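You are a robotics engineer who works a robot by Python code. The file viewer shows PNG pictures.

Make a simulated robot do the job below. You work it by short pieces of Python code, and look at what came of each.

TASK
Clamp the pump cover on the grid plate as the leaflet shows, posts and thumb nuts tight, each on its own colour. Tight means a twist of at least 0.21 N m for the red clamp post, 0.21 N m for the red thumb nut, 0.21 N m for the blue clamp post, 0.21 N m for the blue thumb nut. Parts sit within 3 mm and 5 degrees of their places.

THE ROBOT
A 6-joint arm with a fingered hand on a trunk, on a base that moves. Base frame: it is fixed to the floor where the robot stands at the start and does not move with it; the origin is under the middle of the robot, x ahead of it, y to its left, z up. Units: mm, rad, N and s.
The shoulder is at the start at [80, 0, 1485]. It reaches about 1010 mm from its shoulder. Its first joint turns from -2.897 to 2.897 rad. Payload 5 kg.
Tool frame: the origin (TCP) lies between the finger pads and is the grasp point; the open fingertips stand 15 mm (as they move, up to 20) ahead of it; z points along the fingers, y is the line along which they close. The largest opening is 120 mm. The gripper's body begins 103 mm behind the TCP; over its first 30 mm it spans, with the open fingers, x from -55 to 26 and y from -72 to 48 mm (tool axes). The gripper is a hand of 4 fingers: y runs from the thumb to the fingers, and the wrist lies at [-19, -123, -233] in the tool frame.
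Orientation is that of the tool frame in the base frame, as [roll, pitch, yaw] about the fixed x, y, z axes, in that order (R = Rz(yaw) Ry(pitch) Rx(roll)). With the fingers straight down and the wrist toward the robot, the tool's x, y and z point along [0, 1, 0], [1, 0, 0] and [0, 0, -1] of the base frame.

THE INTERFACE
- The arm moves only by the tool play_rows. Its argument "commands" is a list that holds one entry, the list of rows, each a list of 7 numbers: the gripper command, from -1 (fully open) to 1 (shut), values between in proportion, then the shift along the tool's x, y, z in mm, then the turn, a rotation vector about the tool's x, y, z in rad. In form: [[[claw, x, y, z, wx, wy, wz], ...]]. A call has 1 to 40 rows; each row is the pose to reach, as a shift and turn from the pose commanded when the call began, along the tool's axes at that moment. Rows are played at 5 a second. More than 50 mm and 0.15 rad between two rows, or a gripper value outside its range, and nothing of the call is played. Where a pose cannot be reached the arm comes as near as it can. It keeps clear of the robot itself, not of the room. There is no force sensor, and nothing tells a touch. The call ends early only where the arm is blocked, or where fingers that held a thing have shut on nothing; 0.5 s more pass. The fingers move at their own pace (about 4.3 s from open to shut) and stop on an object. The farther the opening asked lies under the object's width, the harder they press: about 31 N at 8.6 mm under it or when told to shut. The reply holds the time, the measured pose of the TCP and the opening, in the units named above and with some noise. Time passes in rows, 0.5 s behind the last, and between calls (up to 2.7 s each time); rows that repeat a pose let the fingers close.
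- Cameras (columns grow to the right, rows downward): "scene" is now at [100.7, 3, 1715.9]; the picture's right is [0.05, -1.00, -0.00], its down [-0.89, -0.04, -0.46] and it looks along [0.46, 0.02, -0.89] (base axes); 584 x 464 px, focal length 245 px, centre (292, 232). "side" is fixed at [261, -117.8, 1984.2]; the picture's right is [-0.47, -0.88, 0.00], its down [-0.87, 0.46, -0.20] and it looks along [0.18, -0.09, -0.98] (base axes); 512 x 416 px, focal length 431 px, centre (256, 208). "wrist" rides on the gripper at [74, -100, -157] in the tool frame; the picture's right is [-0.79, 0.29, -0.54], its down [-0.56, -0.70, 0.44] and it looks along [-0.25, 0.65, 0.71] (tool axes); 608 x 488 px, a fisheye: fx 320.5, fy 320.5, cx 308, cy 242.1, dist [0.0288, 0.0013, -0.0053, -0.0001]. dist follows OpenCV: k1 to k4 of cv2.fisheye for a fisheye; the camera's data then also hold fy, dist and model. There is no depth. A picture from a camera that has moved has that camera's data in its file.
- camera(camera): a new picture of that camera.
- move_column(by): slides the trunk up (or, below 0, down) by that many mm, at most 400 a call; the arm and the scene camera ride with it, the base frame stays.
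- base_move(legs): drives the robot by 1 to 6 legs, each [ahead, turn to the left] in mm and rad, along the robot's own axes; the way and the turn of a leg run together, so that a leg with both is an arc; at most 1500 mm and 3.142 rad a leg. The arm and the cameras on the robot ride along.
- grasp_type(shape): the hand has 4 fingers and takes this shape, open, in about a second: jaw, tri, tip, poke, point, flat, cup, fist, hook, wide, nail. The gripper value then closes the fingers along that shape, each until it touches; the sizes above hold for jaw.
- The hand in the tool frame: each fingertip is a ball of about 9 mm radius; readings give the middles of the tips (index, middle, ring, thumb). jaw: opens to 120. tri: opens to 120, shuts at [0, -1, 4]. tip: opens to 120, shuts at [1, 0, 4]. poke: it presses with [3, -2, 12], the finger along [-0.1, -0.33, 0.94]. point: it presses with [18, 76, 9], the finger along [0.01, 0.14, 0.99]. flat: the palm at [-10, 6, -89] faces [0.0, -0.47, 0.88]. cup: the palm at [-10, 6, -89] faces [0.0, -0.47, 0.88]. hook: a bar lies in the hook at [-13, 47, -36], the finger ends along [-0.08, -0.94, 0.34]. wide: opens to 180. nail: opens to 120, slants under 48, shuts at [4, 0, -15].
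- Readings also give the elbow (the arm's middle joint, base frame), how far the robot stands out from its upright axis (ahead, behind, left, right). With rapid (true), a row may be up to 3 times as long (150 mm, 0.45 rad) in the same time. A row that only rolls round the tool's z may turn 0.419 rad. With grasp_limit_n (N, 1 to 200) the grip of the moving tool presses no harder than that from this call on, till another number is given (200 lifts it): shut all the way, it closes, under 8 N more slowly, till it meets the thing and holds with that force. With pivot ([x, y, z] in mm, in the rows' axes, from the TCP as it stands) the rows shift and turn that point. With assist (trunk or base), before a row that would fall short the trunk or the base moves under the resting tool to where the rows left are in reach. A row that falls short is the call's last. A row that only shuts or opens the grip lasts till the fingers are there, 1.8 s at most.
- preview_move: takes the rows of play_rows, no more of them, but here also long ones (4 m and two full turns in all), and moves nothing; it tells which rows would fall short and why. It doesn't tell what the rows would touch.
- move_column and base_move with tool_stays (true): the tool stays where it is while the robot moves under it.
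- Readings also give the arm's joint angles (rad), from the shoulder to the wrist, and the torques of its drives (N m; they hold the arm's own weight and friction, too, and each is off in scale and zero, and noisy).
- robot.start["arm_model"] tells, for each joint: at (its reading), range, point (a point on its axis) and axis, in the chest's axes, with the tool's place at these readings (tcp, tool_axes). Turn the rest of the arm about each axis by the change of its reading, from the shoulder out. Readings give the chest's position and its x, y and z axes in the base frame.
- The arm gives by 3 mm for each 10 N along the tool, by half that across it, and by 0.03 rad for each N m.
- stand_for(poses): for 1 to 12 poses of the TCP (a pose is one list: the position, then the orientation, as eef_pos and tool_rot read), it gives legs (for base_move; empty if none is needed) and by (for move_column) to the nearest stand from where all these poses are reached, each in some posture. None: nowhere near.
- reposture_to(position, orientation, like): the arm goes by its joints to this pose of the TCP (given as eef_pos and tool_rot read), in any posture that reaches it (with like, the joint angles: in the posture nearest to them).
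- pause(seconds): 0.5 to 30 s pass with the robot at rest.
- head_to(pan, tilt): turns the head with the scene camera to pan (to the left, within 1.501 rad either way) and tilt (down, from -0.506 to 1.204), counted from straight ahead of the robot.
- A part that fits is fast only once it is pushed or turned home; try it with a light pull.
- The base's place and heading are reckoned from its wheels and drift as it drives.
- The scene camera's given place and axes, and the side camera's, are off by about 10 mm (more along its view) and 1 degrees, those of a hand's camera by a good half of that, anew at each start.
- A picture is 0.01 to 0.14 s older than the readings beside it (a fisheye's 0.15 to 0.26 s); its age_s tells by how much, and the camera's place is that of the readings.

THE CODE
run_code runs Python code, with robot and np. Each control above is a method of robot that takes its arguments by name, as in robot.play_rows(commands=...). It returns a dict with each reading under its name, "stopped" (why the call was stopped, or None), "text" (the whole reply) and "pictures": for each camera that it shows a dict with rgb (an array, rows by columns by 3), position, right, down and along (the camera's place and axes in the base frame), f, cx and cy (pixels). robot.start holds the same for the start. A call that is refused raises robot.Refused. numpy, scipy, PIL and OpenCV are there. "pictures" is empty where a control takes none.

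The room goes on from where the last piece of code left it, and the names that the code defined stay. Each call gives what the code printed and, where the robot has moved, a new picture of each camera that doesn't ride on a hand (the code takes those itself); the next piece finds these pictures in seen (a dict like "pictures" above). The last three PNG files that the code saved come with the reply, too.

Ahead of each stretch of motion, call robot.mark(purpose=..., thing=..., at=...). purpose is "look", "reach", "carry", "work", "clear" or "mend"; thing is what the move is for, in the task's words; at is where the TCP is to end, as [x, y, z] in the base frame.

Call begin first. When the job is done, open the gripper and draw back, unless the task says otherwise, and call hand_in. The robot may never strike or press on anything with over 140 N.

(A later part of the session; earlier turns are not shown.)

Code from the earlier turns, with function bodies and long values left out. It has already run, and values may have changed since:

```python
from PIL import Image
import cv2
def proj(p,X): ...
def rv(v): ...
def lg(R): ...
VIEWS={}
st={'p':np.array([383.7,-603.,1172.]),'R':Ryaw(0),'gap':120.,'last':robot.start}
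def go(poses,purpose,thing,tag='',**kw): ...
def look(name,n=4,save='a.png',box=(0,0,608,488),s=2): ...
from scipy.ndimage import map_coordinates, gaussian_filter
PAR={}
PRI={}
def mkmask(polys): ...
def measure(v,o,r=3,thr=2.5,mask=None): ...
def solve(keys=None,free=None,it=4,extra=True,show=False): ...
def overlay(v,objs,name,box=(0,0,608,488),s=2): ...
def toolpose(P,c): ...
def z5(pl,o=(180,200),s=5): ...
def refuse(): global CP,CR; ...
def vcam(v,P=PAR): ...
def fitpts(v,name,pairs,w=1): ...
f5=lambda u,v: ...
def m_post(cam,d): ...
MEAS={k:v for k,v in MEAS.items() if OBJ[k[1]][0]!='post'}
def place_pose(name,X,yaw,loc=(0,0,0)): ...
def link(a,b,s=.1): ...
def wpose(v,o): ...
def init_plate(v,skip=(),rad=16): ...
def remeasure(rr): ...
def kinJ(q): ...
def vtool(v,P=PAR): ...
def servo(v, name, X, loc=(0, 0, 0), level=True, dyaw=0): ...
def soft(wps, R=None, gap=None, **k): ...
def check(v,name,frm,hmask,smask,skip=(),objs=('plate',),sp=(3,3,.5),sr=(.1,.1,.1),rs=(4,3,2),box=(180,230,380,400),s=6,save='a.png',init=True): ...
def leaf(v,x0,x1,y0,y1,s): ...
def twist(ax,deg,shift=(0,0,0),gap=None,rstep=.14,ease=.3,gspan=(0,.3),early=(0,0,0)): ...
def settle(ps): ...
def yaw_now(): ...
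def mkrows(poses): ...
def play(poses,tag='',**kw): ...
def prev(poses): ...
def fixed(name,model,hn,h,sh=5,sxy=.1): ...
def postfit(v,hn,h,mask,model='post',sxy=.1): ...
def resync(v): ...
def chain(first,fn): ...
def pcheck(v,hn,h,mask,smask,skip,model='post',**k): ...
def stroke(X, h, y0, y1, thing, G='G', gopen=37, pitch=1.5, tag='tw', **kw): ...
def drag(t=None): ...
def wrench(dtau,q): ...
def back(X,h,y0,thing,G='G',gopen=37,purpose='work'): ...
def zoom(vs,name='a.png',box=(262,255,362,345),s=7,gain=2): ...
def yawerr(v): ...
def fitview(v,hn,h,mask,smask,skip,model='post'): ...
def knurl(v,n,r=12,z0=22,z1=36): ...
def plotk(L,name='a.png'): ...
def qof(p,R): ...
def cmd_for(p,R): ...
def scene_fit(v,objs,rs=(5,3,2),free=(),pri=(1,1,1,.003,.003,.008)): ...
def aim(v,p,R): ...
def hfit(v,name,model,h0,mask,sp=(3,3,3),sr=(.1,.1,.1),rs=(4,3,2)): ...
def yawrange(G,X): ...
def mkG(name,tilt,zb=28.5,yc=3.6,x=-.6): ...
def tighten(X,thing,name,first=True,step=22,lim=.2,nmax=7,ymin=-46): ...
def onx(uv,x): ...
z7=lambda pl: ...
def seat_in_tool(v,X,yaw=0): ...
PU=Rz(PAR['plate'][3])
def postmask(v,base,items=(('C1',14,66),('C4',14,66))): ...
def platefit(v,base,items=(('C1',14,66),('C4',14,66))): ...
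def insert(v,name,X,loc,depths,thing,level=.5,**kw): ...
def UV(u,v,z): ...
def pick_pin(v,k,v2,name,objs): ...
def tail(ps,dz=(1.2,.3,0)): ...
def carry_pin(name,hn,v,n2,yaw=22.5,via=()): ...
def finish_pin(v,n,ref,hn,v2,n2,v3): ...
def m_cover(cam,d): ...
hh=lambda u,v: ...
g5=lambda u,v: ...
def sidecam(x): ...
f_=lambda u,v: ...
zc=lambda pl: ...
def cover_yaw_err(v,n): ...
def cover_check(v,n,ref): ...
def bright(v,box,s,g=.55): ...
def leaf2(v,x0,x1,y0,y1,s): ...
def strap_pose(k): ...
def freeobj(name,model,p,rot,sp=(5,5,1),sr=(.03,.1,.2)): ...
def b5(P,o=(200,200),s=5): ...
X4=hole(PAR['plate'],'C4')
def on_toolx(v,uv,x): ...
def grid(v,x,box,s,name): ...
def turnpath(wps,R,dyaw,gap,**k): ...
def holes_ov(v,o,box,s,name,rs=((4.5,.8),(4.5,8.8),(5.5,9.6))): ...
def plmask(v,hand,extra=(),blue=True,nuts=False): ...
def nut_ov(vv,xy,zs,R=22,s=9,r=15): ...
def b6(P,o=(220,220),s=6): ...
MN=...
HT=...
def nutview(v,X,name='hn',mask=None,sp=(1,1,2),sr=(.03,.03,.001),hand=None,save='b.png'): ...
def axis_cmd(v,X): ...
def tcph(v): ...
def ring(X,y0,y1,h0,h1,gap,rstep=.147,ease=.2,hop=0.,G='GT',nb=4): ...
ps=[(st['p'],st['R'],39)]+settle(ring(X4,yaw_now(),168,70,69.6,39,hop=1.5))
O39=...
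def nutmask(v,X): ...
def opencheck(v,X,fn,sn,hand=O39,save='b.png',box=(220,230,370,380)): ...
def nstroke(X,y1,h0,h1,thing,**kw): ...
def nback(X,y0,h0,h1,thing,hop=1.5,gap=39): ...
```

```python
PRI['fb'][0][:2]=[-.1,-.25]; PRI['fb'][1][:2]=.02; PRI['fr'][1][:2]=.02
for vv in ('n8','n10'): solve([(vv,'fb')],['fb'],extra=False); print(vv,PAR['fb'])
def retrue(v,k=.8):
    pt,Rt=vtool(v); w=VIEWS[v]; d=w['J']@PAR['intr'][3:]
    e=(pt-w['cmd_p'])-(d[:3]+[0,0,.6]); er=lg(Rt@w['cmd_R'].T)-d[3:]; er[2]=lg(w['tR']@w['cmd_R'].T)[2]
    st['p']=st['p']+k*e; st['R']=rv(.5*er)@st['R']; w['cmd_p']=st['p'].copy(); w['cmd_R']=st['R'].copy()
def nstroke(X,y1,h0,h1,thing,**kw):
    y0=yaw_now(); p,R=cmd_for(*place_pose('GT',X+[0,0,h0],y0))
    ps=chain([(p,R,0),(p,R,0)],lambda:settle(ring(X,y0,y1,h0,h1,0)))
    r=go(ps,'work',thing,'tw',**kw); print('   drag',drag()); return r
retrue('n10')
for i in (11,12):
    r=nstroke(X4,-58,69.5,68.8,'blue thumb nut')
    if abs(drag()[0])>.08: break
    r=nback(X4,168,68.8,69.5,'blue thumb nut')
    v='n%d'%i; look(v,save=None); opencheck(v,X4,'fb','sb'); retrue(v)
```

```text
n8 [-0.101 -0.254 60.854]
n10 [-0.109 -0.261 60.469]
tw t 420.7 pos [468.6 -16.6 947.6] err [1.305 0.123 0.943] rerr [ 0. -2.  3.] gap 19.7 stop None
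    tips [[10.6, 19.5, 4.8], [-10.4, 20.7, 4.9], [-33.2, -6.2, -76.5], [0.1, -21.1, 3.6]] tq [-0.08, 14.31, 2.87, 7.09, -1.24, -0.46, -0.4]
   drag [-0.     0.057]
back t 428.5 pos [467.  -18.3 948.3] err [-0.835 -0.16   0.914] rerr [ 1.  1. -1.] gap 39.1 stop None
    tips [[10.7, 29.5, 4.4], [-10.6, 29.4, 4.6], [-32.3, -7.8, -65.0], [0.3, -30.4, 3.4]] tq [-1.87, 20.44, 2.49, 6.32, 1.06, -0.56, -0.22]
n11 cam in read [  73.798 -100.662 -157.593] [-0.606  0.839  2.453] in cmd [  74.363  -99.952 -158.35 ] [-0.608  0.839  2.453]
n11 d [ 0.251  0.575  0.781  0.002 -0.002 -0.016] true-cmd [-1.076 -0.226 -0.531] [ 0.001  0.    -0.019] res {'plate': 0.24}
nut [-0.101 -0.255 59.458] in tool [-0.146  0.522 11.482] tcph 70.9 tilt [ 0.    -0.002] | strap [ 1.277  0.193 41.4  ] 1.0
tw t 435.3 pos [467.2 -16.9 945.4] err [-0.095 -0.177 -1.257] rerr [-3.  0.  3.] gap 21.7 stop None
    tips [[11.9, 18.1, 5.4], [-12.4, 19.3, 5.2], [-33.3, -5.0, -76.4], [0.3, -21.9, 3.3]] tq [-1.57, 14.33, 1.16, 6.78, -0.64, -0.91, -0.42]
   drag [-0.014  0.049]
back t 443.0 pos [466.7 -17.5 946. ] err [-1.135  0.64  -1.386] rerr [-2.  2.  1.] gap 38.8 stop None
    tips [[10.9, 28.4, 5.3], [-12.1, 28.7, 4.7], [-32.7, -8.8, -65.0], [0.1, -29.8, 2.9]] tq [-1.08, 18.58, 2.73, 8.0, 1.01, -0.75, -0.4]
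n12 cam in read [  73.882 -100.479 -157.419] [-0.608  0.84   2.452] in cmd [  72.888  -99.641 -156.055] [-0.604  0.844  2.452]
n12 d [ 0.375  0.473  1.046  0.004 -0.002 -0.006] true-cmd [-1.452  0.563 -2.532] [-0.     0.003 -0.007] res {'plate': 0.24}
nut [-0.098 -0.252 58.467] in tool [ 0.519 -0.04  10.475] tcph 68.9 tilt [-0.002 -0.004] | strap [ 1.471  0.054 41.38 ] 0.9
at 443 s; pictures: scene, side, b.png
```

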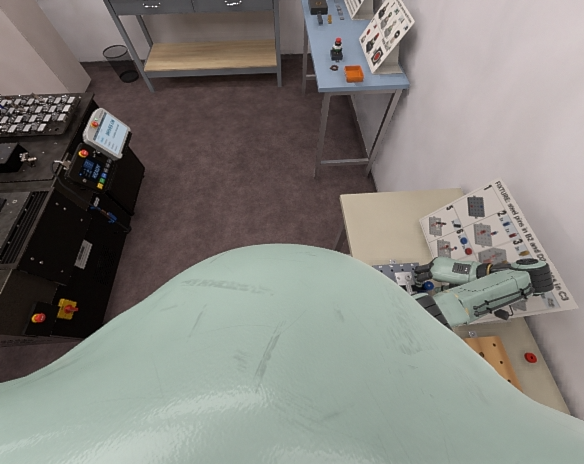

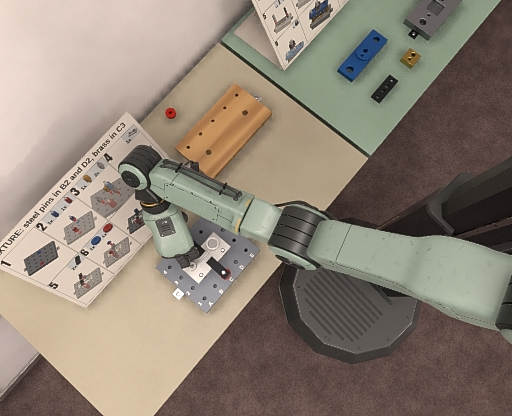

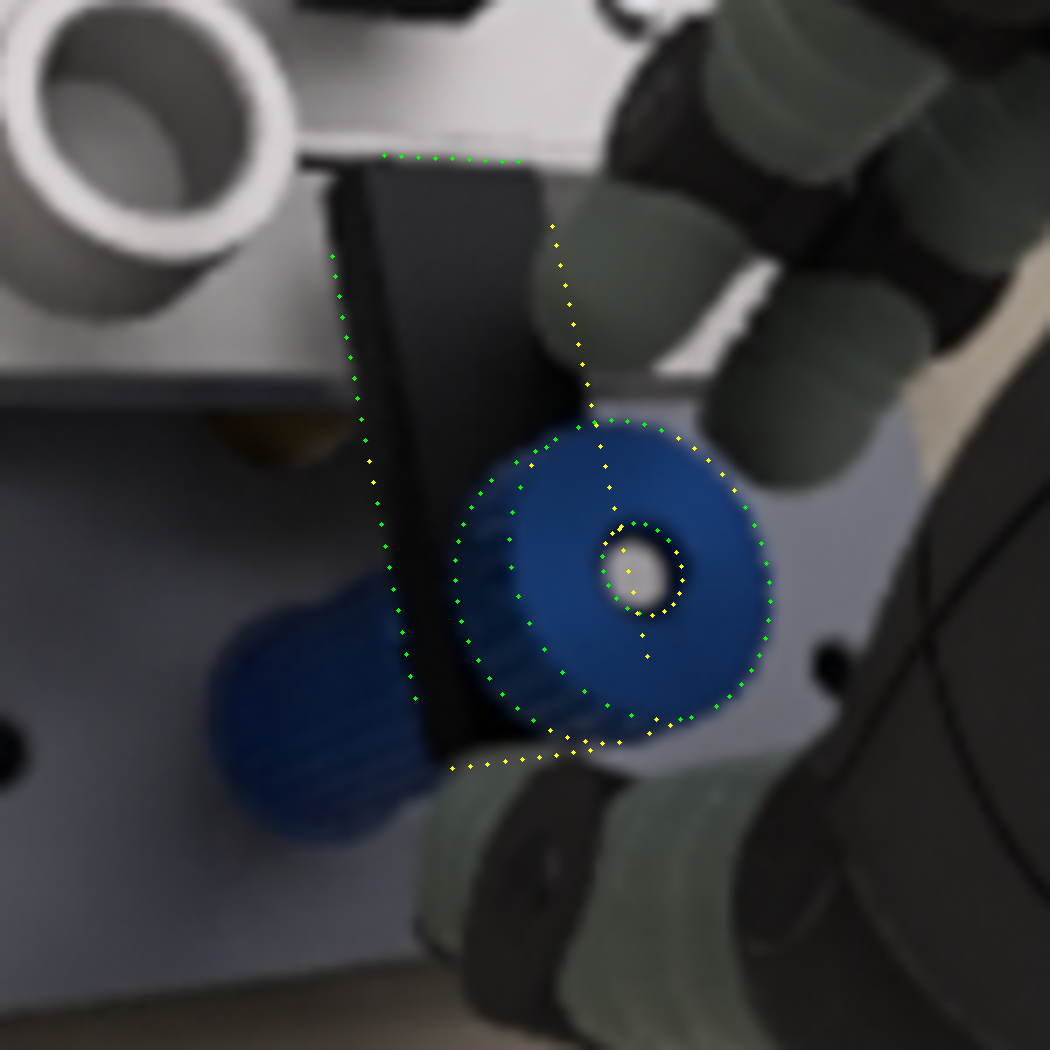

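```python
for i in (13,14):
    r=nstroke(X4,-58,69.5,68.8,'blue thumb nut')
    if abs(drag()[0])>.08: break
    r=nback(X4,168,68.8,69.5,'blue thumb nut',hop=2.5)
    v='n%d'%i; look(v,save=None); opencheck(v,X4,'fb','sb'); retrue(v)
```

```text
tw t 450.1 pos [468.4 -17.6 946.7] err [ 1.105 -0.877  0.043] rerr [-2.  2. -2.] gap 19.0 stop None
    tips [[10.1, 17.5, 5.2], [-10.8, 18.1, 5.5], [-33.3, -5.6, -78.0], [0.8, -22.1, 4.3]] tq [0.47, 15.01, 2.72, 6.53, -1.56, -0.85, -0.5]
   drag [-0.029  0.029]
back t 457.8 pos [467.  -19.7 946.9] err [-0.835 -1.56  -0.486] rerr [0. 2. 2.] gap 37.4 stop None
    tips [[10.4, 28.2, 5.4], [-11.5, 29.1, 5.0], [-33.1, -7.9, -66.0], [0.5, -30.3, 4.4]] tq [-0.94, 19.53, 3.15, 6.05, 0.93, -0.82, -0.31]
n13 cam in read [  74.05  -101.743 -157.339] [-0.609  0.841  2.455] in cmd [  75.519 -101.725 -156.644] [-0.609  0.844  2.452]
n13 d [ 0.599  1.713  1.355  0.001 -0.    -0.01 ] true-cmd [-0.259 -0.502 -1.339] [-0.     0.004 -0.012] res {'plate': 0.2}
nut [-0.098 -0.252 57.764] in tool [-0.272  1.331 12.371] tcph 70.1 tilt [-0.004 -0.004] | strap [ 1.406 -0.155 41.36 ] 0.5
tw t 464.6 pos [467.4 -16.3 946.8] err [0.105 0.423 0.143] rerr [-5. -1. -8.] gap 21.5 stop None
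    tips [[11.2, 18.3, 4.8], [-10.8, 18.8, 5.3], [-34.8, -4.8, -78.2], [-0.6, -22.6, 2.2]] tq [0.03, 14.32, 2.55, 7.23, -0.55, -0.86, -0.4]
   drag [0.019 0.023]
back t 472.2 pos [467.6 -18.8 947.1] err [-0.235 -0.66  -0.286] rerr [ 2. -3. -2.] gap 39.3 stop None
    tips [[11.2, 28.5, 5.6], [-11.1, 26.8, 4.0], [-33.3, -8.3, -65.4], [0.6, -29.8, 4.0]] tq [-0.99, 19.5, 2.55, 7.76, 0.97, -0.79, -0.25]
n14 cam in read [  73.448 -100.678 -157.666] [-0.606  0.841  2.454] in cmd [  74.634 -100.11  -157.449] [-0.608  0.838  2.455]
n14 d [-1.415 -0.192  0.615  0.003  0.    -0.026] true-cmd [-2.214 -1.344 -1.808] [ 0.002  0.    -0.03 ] res {'plate': 0.25}
nut [-0.104 -0.257 57.115] in tool [-1.482 -0.318 12.547] tcph 69.7 tilt [ 0.    -0.001] | strap [ 1.46   0.23  41.405] 1.0
at 472 s; pictures: scene, side, b.png
```

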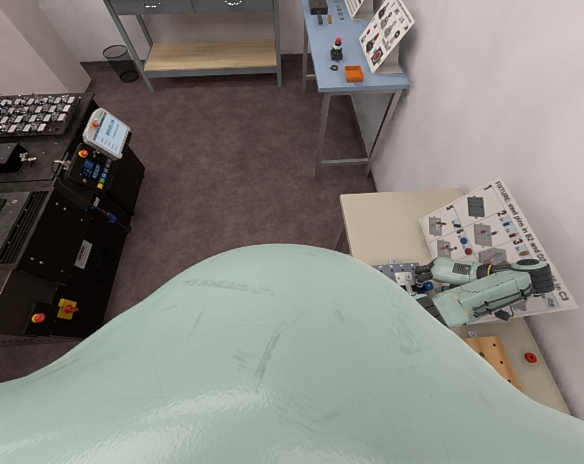

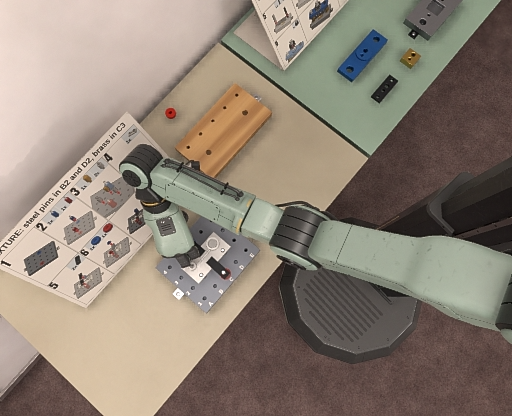

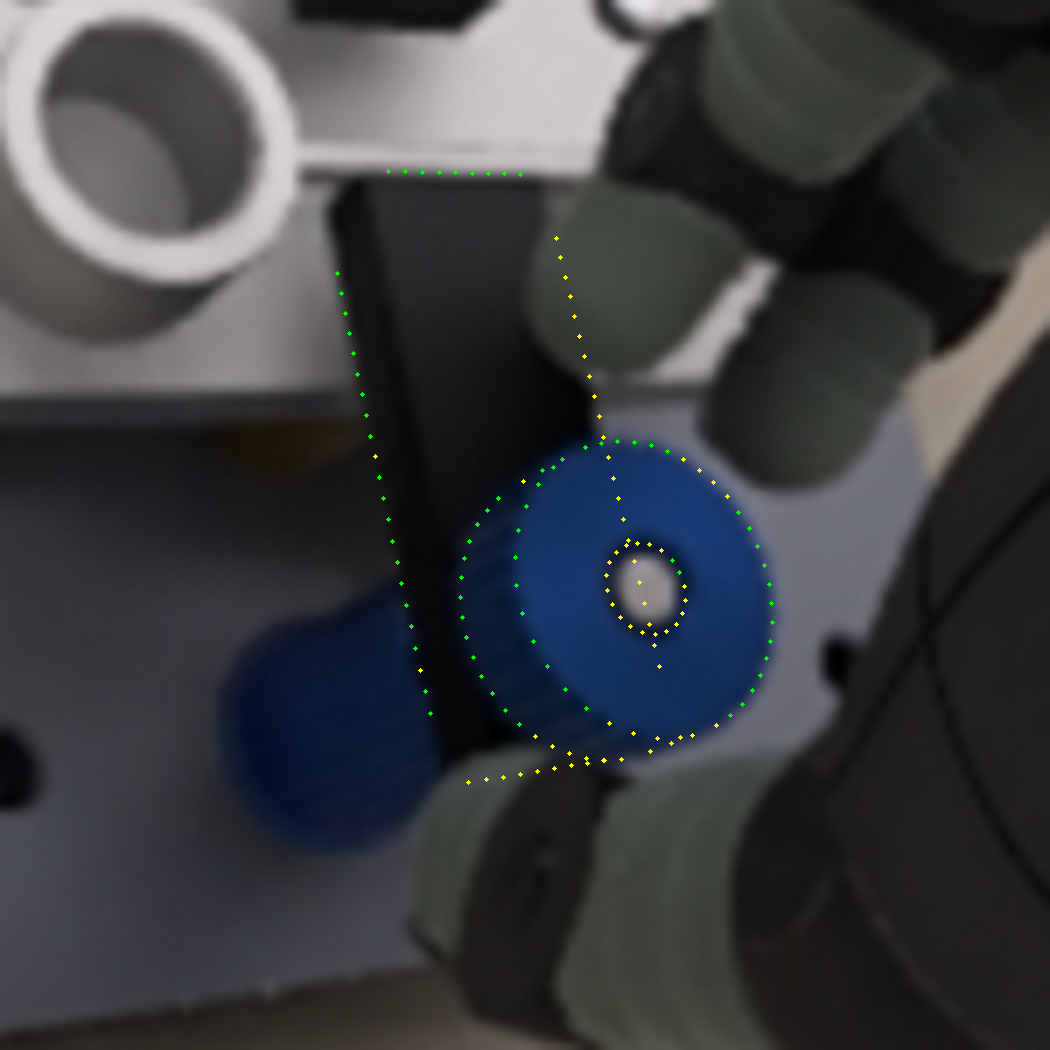

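```python
st['p']=st['p']+[.7,.2,0]
r=nstroke(X4,20,69.2,68.7,'blue thumb nut')
nutview('n15',X4,sp=(.3,.3,3),save='a.png'); print(tcph('n15'),yawerr('n15'))
```

```text
tw t 477.1 pos [466.4 -17.3 946.3] err [-0.146 -0.035 -0.195] rerr [-6. -3. -3.] gap 21.6 stop None
    tips [[11.2, 17.8, 4.5], [-11.6, 20.3, 4.4], [-32.7, -6.6, -78.2], [-0.2, -20.9, 4.6]] tq [1.12, 9.6, 2.31, 7.18, -1.23, 0.63, -0.24]
   drag [-0.     0.109]
n15 cam in read [  73.336  -99.737 -159.206] [-0.606  0.838  2.452] in cmd [  74.661  -99.876 -158.408] [-0.615  0.837  2.451]
n15 d [ 0.537  0.006 -0.007  0.005  0.003  0.007] true-cmd [-0.547 -0.414 -1.544] [-0.     0.002  0.005] res {'plate': 0.36}
hn [ 0.21   0.058 12.105 -0.012 -0.011  0.   ] world [465.949 -17.407 932.847] [-0.012  0.003  1.   ] res 0.3317350275850273
nut [-0.228  0.602 56.933]
69.0367868852419 (array([-5.4, -2.6, -1.7]), array([-0.3, -0.2,  0.3]))
at 477 s; pictures: scene, side, a.png
```

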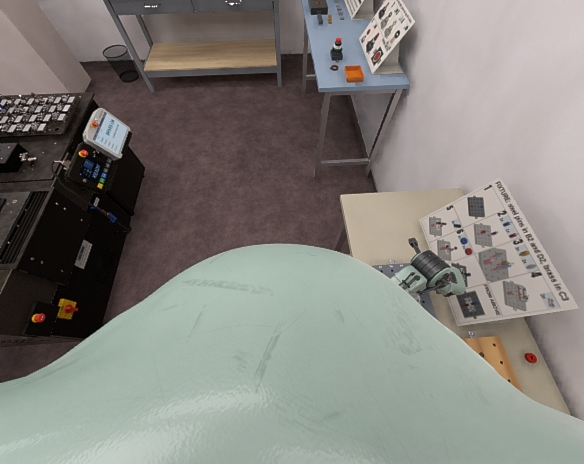

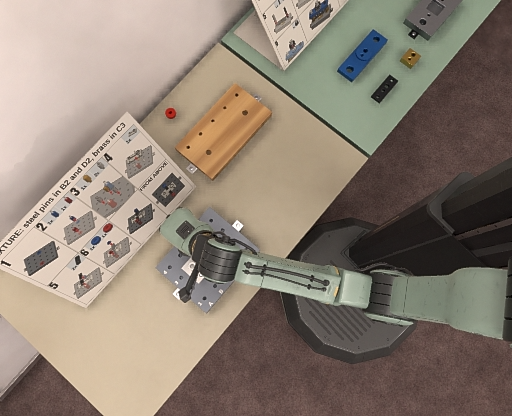

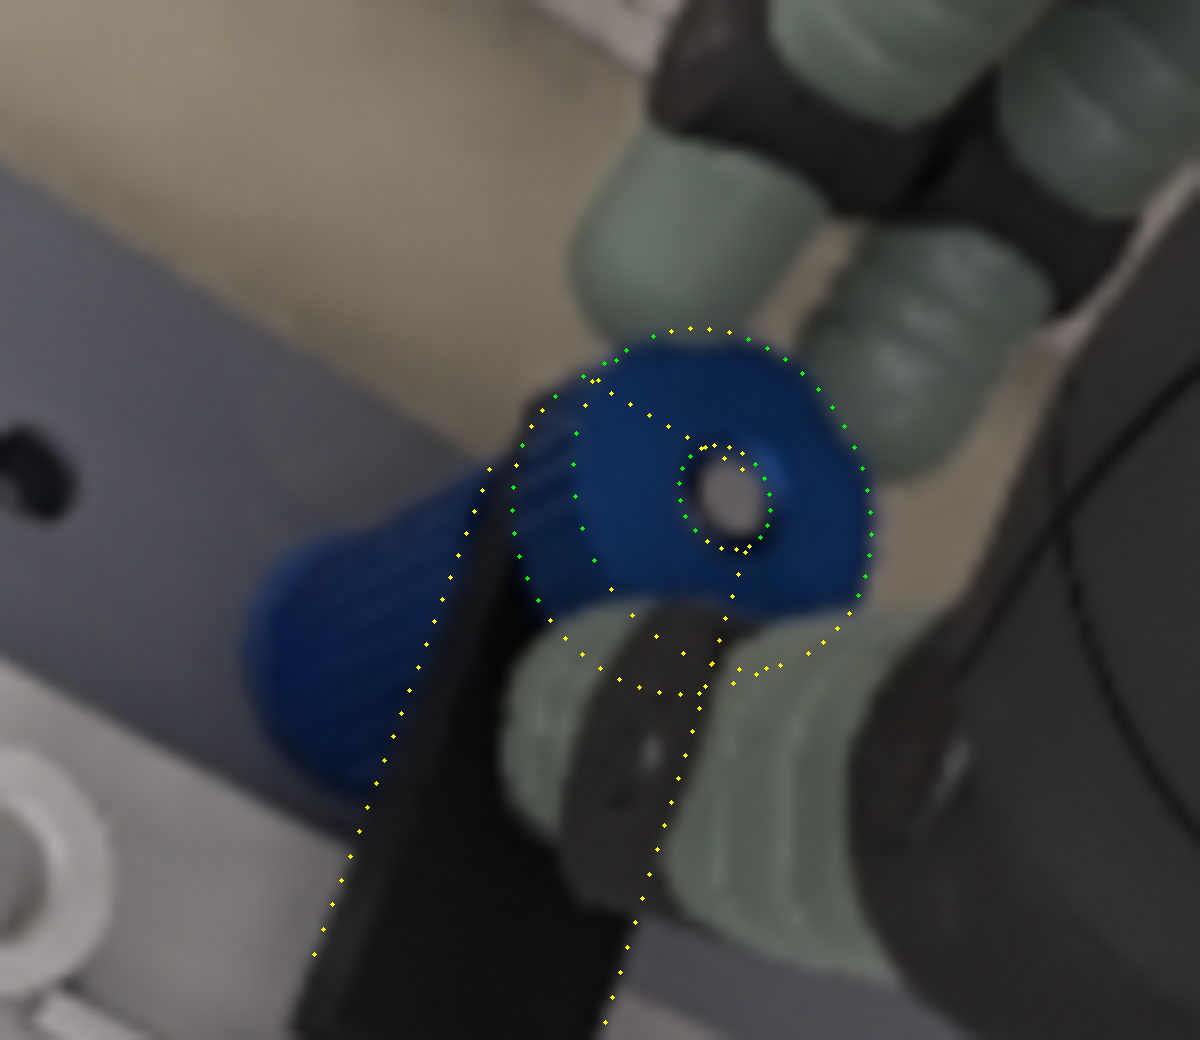

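```python
def nturn(X,y1,h0,h1,thing,**kw):
    r=go(settle(ring(X,yaw_now(),y1,h0,h1,0,rstep=.135)),'work',thing,'tw',**kw); print('   drag',drag()); return r
r=nturn(X4,-22,68.7,68.5,'blue thumb nut')
nutview('n16',X4,sp=(.3,.3,3),save='a.png'); print(tcph('n16'),yawerr('n16'))
def strip(vs,box=(270,265,360,355),s=6,name='b.png',g=.6):
    Image.fromarray(np.hstack([bright(v,box,s,g) for v in vs])).save(name)
strip(['n15','n16'],s=8)
```

```text
tw t 478.7 pos [466.4 -16.6 946.5] err [-0.482  0.288  0.176] rerr [-3.  2.  0.] gap 21.6 stop None
    tips [[11.2, 17.8, 4.5], [-12.2, 19.4, 4.0], [-32.7, -6.6, -78.2], [-0.2, -20.9, 4.6]] tq [0.36, 12.05, 2.64, 7.0, -1.7, -0.13, -0.37]
   drag [-0.008  0.068]
n16 cam in read [  74.691  -98.645 -158.109] [-0.609  0.837  2.452] in cmd [  75.359  -99.188 -158.017] [-0.613  0.835  2.45 ]
n16 d [ 0.385 -0.735  0.386  0.002 -0.001  0.008] true-cmd [-0.388 -0.512 -1.279] [-0.002  0.002  0.01 ] res {'plate': 0.41}
hn [ 0.043 -0.194 11.897 -0.015 -0.018  0.   ] world [466.338 -17.254 933.148] [-0.012  0.017  1.   ] res 0.34826921448723924
nut [ 0.19   0.598 57.234]
69.13069244475093 (array([-3.8,  2.4,  0.8]), array([-0. ,  0.5,  0.2]))
at 479 s; pictures: scene, side, a.png, b.png
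```

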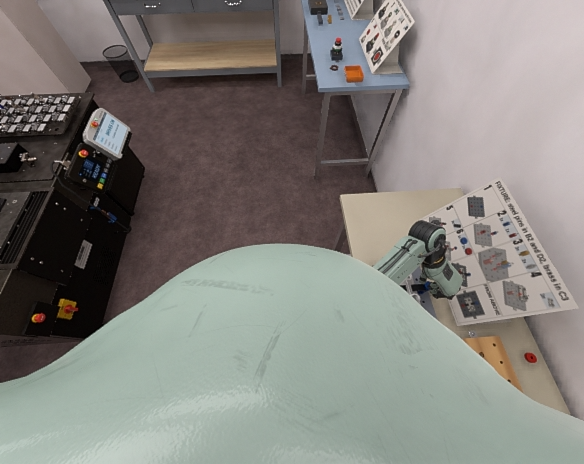

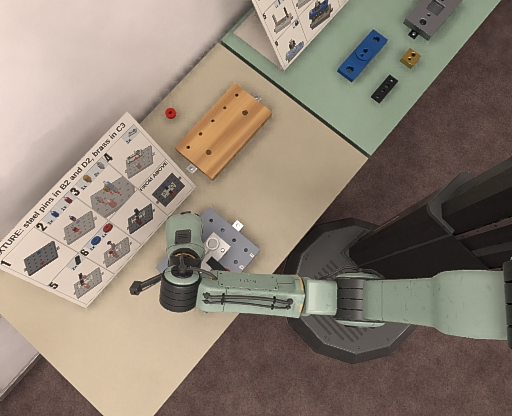

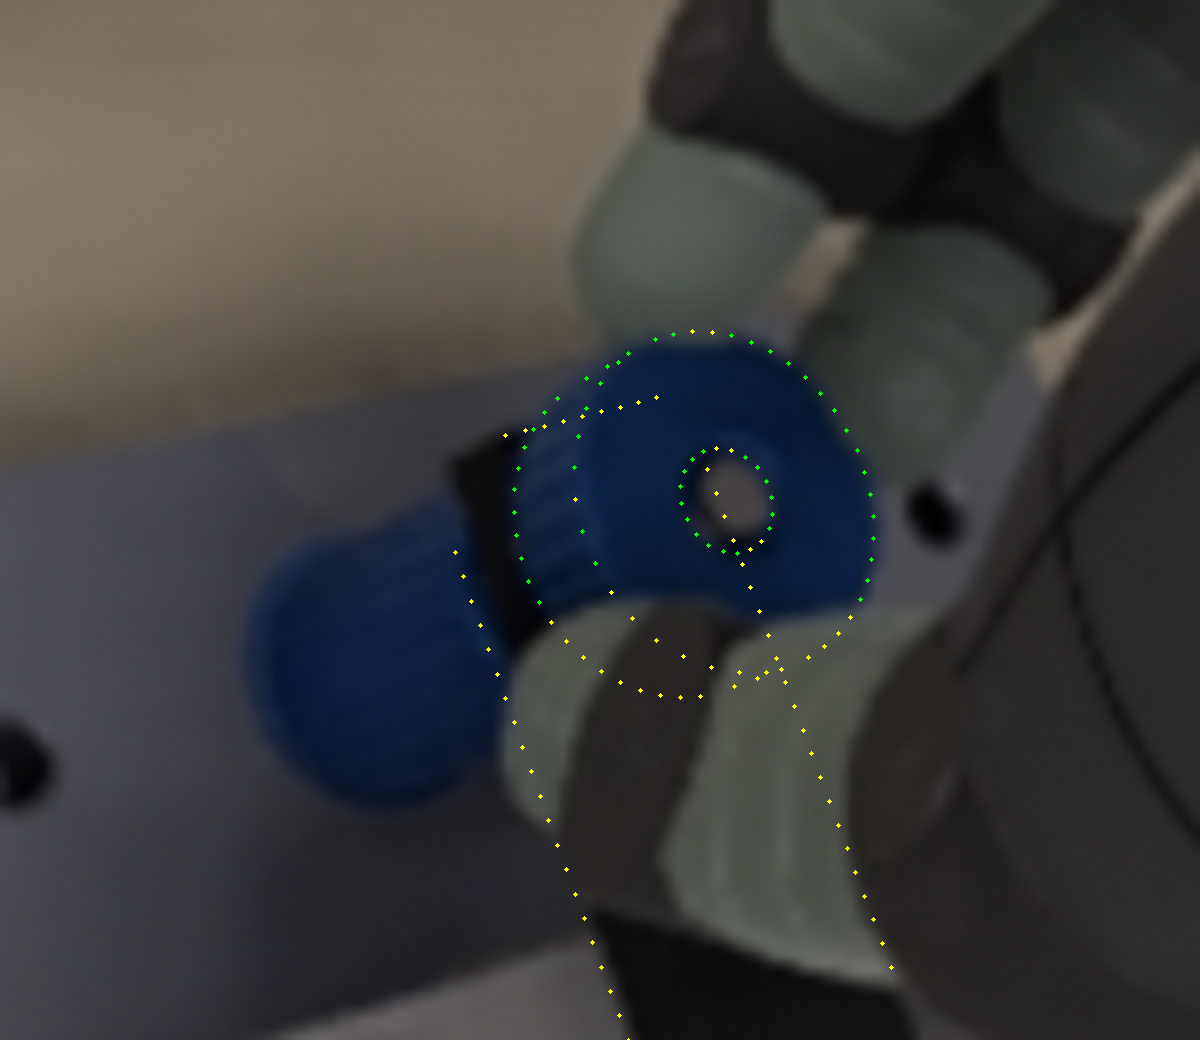

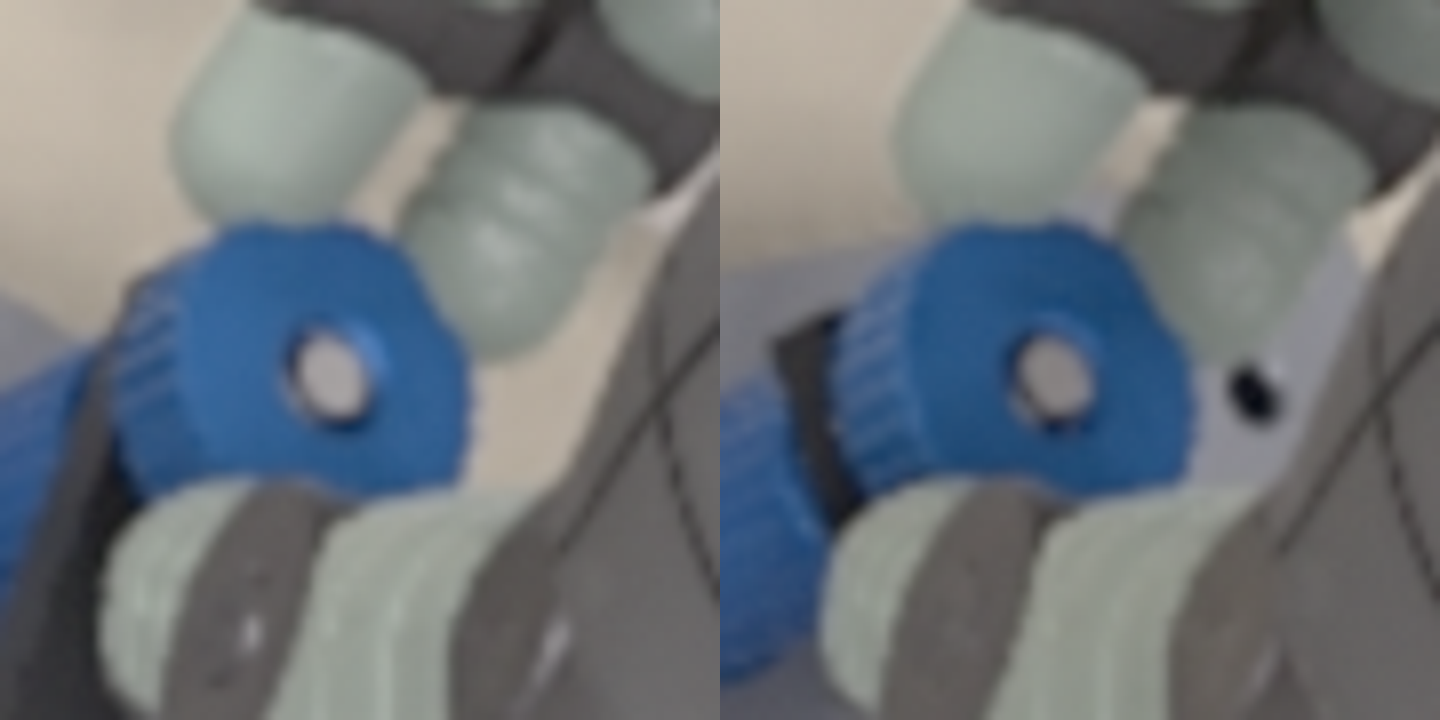

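```python
r=nturn(X4,-58,68.5,68.3,'blue thumb nut')
nutview('n17',X4,sp=(.3,.3,3),save='a.png'); print(tcph('n17'),yawerr('n17'))
strip(['n16','n17'],s=8)
```

```text
tw t 480.6 pos [466.9 -14.8 945.9] err [-0.397  1.922 -0.257] rerr [-8. -5. -6.] gap 23.5 stop None
    tips [[11.1, 17.7, 3.7], [-12.2, 19.4, 4.0], [-33.1, -5.4, -78.0], [0.2, -22.7, 2.8]] tq [-1.56, 15.54, 3.28, 6.65, -0.85, -0.82, -0.39]
   drag [-0.018  0.073]
n17 cam in read [  73.379  -97.979 -158.51 ] [-0.611  0.838  2.453] in cmd [  74.604 -100.955 -157.285] [-0.617  0.85   2.455]
n17 d [ 0.135 -1.433  0.592 -0.    -0.002  0.008] true-cmd [-0.908 -0.774 -1.246] [-0.009 -0.005  0.003] res {'plate': 0.15}
hn [ 0.143 -0.262 12.226  0.008 -0.024  0.   ] world [466.498 -17.273 932.684] [-0.03   0.022  0.999] res 0.3906892417877795
nut [ 0.331  0.521 56.77 ]
68.99671672841589 (array([-8.7, -4.5, -5.7]), array([-0.4,  1.1,  0.1]))
at 481 s; pictures: scene, side, a.png, b.png
```

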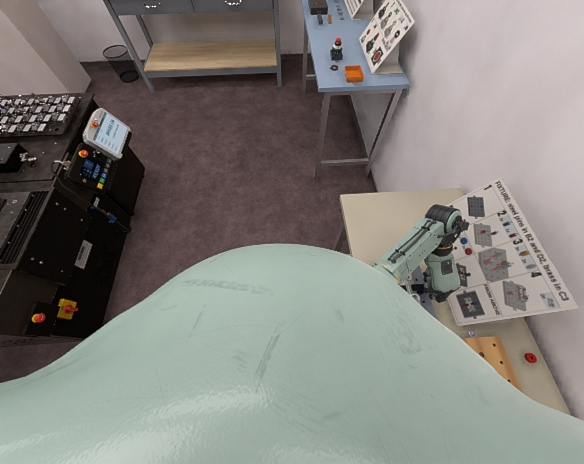

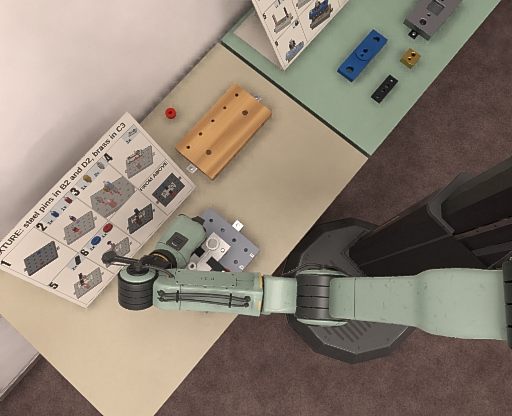

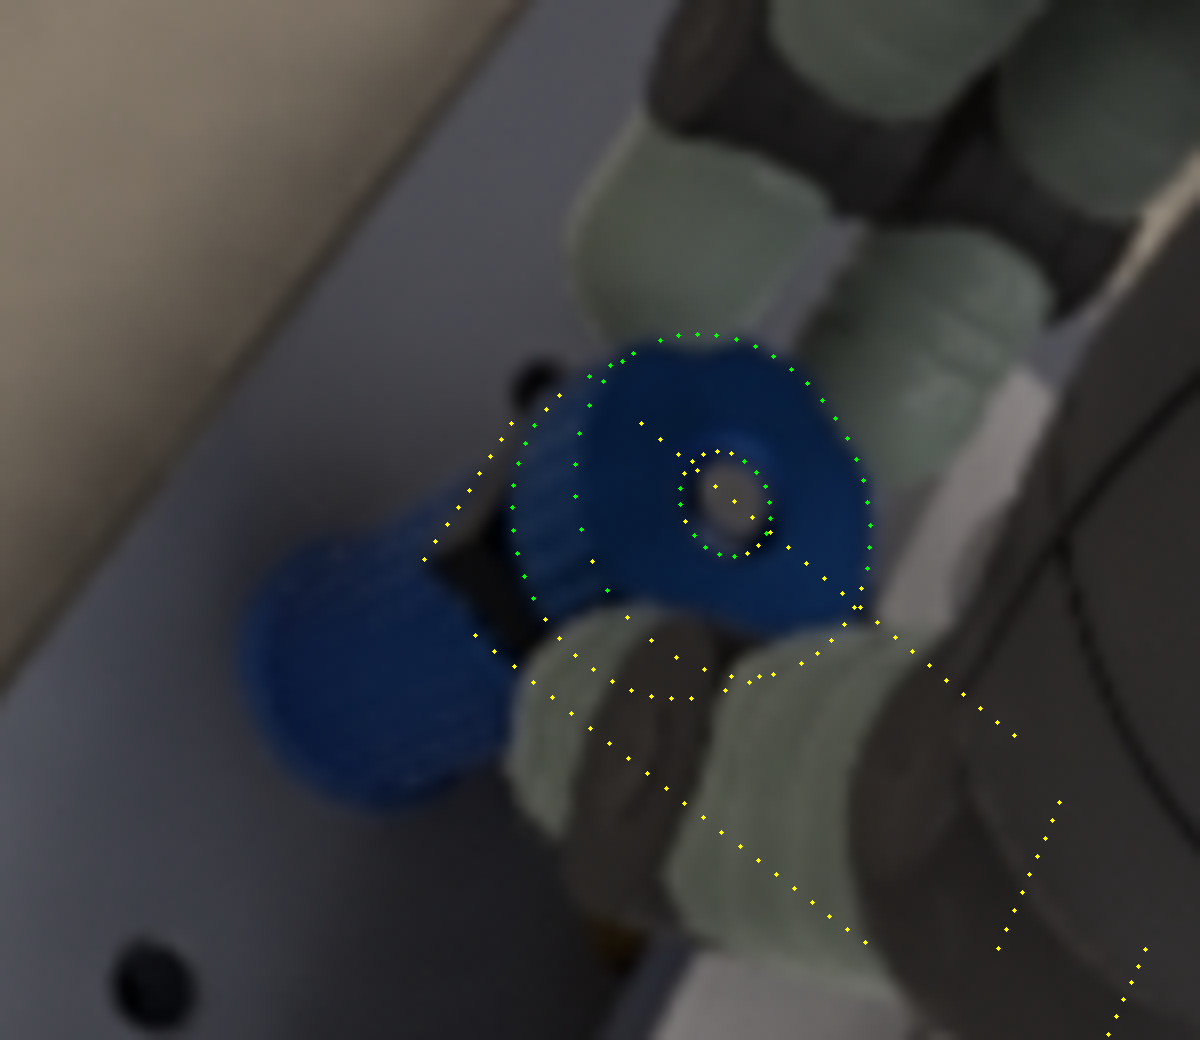

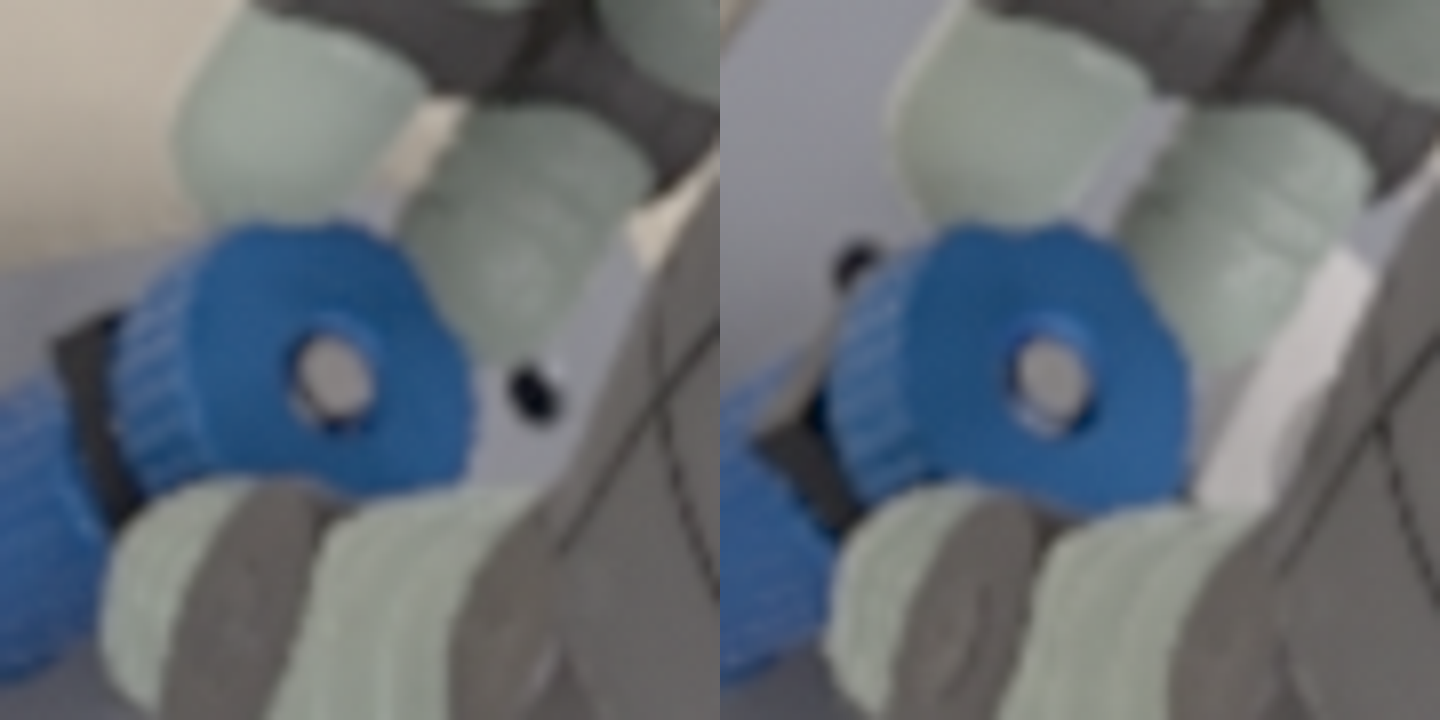

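```python
def nknurl(v,p,r=14.2,z0=2,z1=8,a0=-55,a1=15):
    c=vcam(v); ac=np.degrees(np.arctan2(*(c['position']-p)[1::-1])); Ar=np.arange(-85,85,.5); A=Ar+ac
    Z=np.linspace(z0,z1,16); X=p+np.stack(np.broadcast_arrays(r*np.cos(np.radians(A))[None],r*np.sin(np.radians(A))[None],Z[:,None]),-1)
    uv=proj(c,X)-.5; I=map_coordinates(VIEWS[v]['rgbf'].mean(2),[uv[...,1],uv[...,0]],order=3).mean(0)
    return Ar,I-gaussian_filter(I,12),ac
L=[]
for vv in ('n15','n16','n17'):
    PRI['hn'][0][3:5]=0; PRI['hn'][1][3:5]=.002; solve([(vv,'hn')],['hn'],extra=False)
    A,I,ac=nknurl(vv,wpose(vv,'hn')[0]); L.append((A,I)); print(vv,ac,PAR['hn'])
plotk(L)
```

```text
n15 162.40678900048403 [ 0.4   -0.165 11.916 -0.    -0.     0.   ]
n16 120.39674598310515 [ 0.144 -0.341 11.914 -0.    -0.     0.   ]
n17 84.6297582787853 [ 0.079 -0.403 12.217  0.    -0.     0.   ]
at 481 s; pictures: a.png
```

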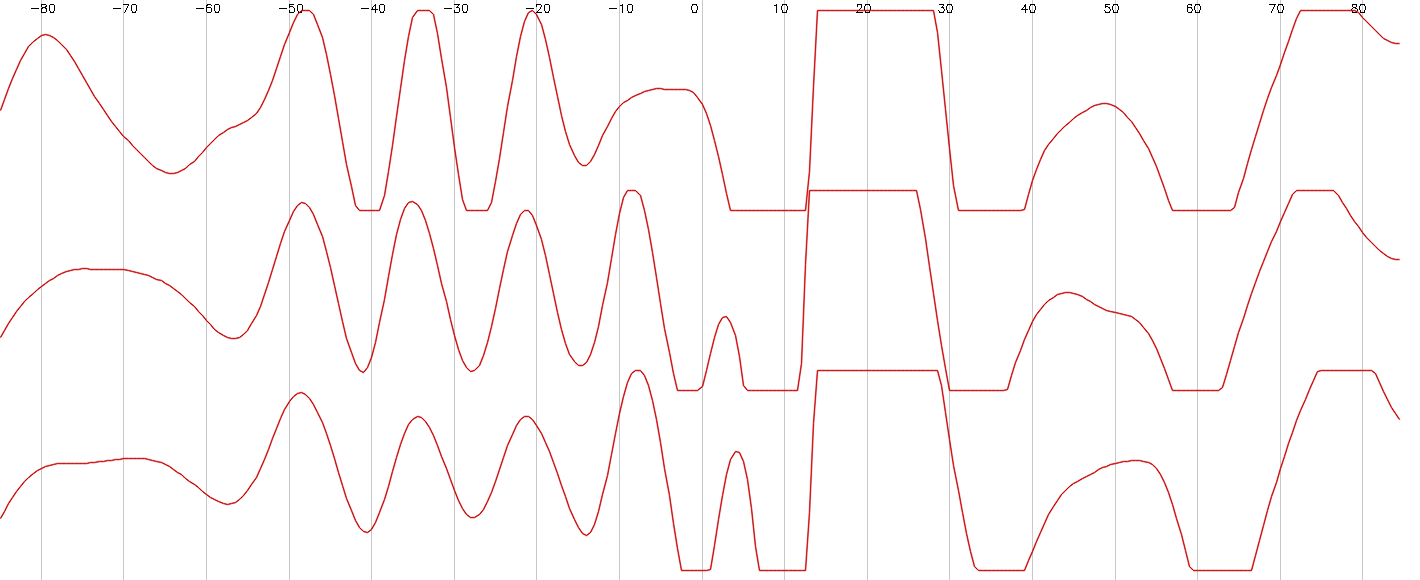

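```python
r=nback(X4,168,68.3,69.3,'blue thumb nut',hop=2.5)
v='n18'; look(v,save=None); opencheck(v,X4,'fb','sb'); print(yawerr(v))
```

```text
back t 488.4 pos [466.2 -18.8 946.8] err [-1.636 -0.66  -0.386] rerr [-2.  2. -2.] gap 38.9 stop None
    tips [[12.0, 28.6, 4.9], [-12.5, 27.4, 4.7], [-33.3, -7.9, -64.7], [-1.0, -29.8, 3.4]] tq [-0.19, 19.48, 2.31, 7.85, 1.08, -0.62, -0.42]
n18 cam in read [  72.582 -102.53  -157.828] [-0.606  0.837  2.454] in cmd [  73.271 -101.254 -157.452] [-0.604  0.841  2.456]
n18 d [-0.416  0.724  1.253  0.001 -0.001 -0.001] true-cmd [-1.403 -0.159 -1.287] [-0.004  0.003 -0.005] res {'plate': 0.23}
nut [-0.102 -0.256 56.627] in tool [-0.23   0.173 13.356] tcph 70.0 tilt [-0.002 -0.007] | strap [ 0.691 -0.124 41.375] -1.4
(array([-3.2,  1.8, -1.3]), array([ 0.1, -0.5, -0.6]))
at 488 s; pictures: scene, side, b.png
```

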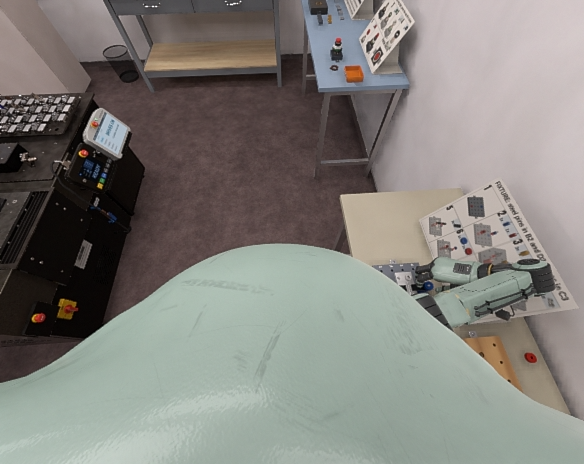

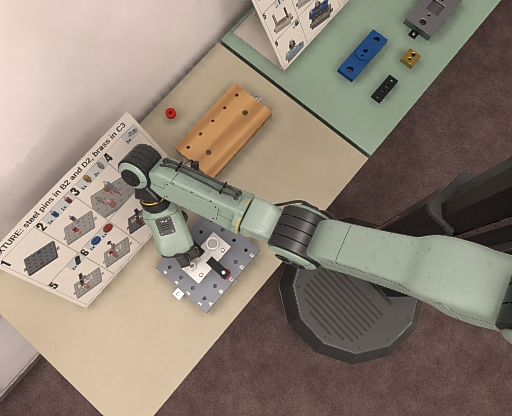

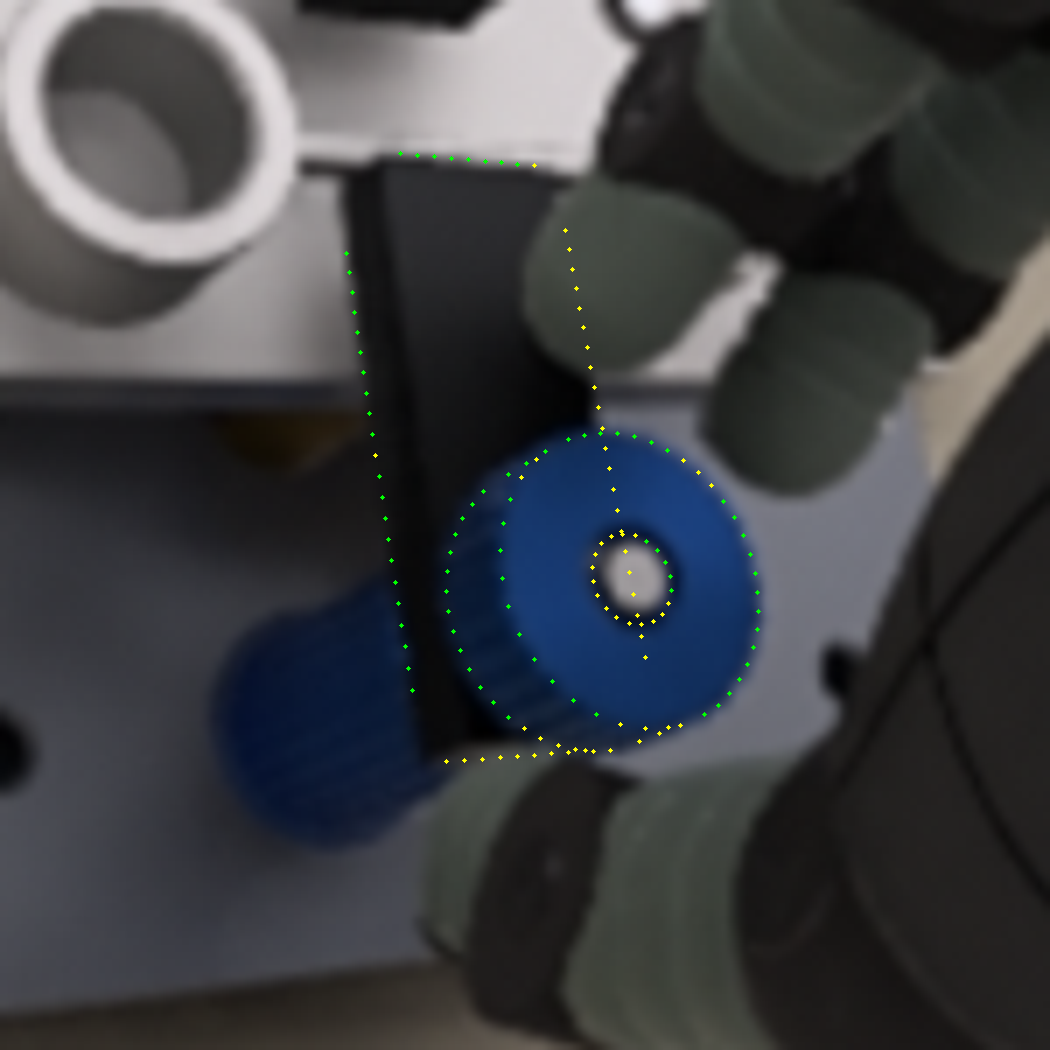

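```python
def kview(v,X,save='a.png'):
    look(v,6,save=None); plmask(v,HT,nuts=True); scene_fit(v,['plate'],rs=(5,3,2),pri=(1,1,1,.003,.003,.02))
    pt,Rt=vtool(v); fn='fb' if X is X4 else 'fr'; h0=seat_in_tool(v,X+PAR[fn])
    hfit(v,'hn','nut_h',h0,MN,sp=(.5,.5,.5),sr=(.002,.002,.001),rs=(3,2,1.5))
    print('   nut',PU.T@(wpose(v,'hn')[0]-X),'tcph',round(tcph(v),1),yawerr(v)); A,I,ac=nknurl(v,wpose(v,'hn')[0]); KN[v]=(A,I,ac)
    m=(A>-52)&(A<-2); z=(I[m]*np.hanning(m.sum())*np.exp(2j*np.pi*A[m]/13.33)).sum(); print('   knurl phase in hand',round(np.angle(z)/2/np.pi*13.33,1),'amp',round(abs(z)/m.sum()*4,1),'cam az',round(ac,1))
    if save: overlay(v,['hn','sb','sr'],save,(220,240,370,380),7)
KN={}
r=nstroke(X4,132,69.3,69.1,'blue thumb nut')
kview('n19',X4)
```

```text
tw t 490.4 pos [467.3 -18.2 947.4] err [0.093 0.153 0.469] rerr [-6.  2.  2.] gap 21.9 stop None
    tips [[11.7, 18.2, 5.1], [-11.6, 20.1, 5.1], [-32.2, -7.1, -75.7], [0.4, -22.0, 3.3]] tq [-1.07, 16.08, 2.85, 7.95, 1.28, -0.02, -0.48]
   drag [-0.009  0.081]
n19 cam in read [  75.157 -100.728 -158.543] [-0.607  0.837  2.452] in cmd [  73.848 -100.403 -159.721] [-0.598  0.836  2.454]
n19 d [-0.045  1.053  0.366 -0.002 -0.001  0.   ] true-cmd [-0.917 -0.06  -0.84 ] [-0.01   0.004  0.   ] res {'plate': 0.38}
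hn [-0.242 -0.076 13.251 -0.012 -0.006  0.   ] world [466.456 -18.468 932.838] [-0. -0.  1.] res 0.43161698891699696
   nut [-0.157 -0.571 56.924] tcph 70.2 (array([-6.5,  1.9,  3.2]), array([ 0.1, -0.8,  0.7]))
   knurl phase in hand -2.2 amp 0.3 cam az -85.7
at 490 s; pictures: scene, side, a.png
```

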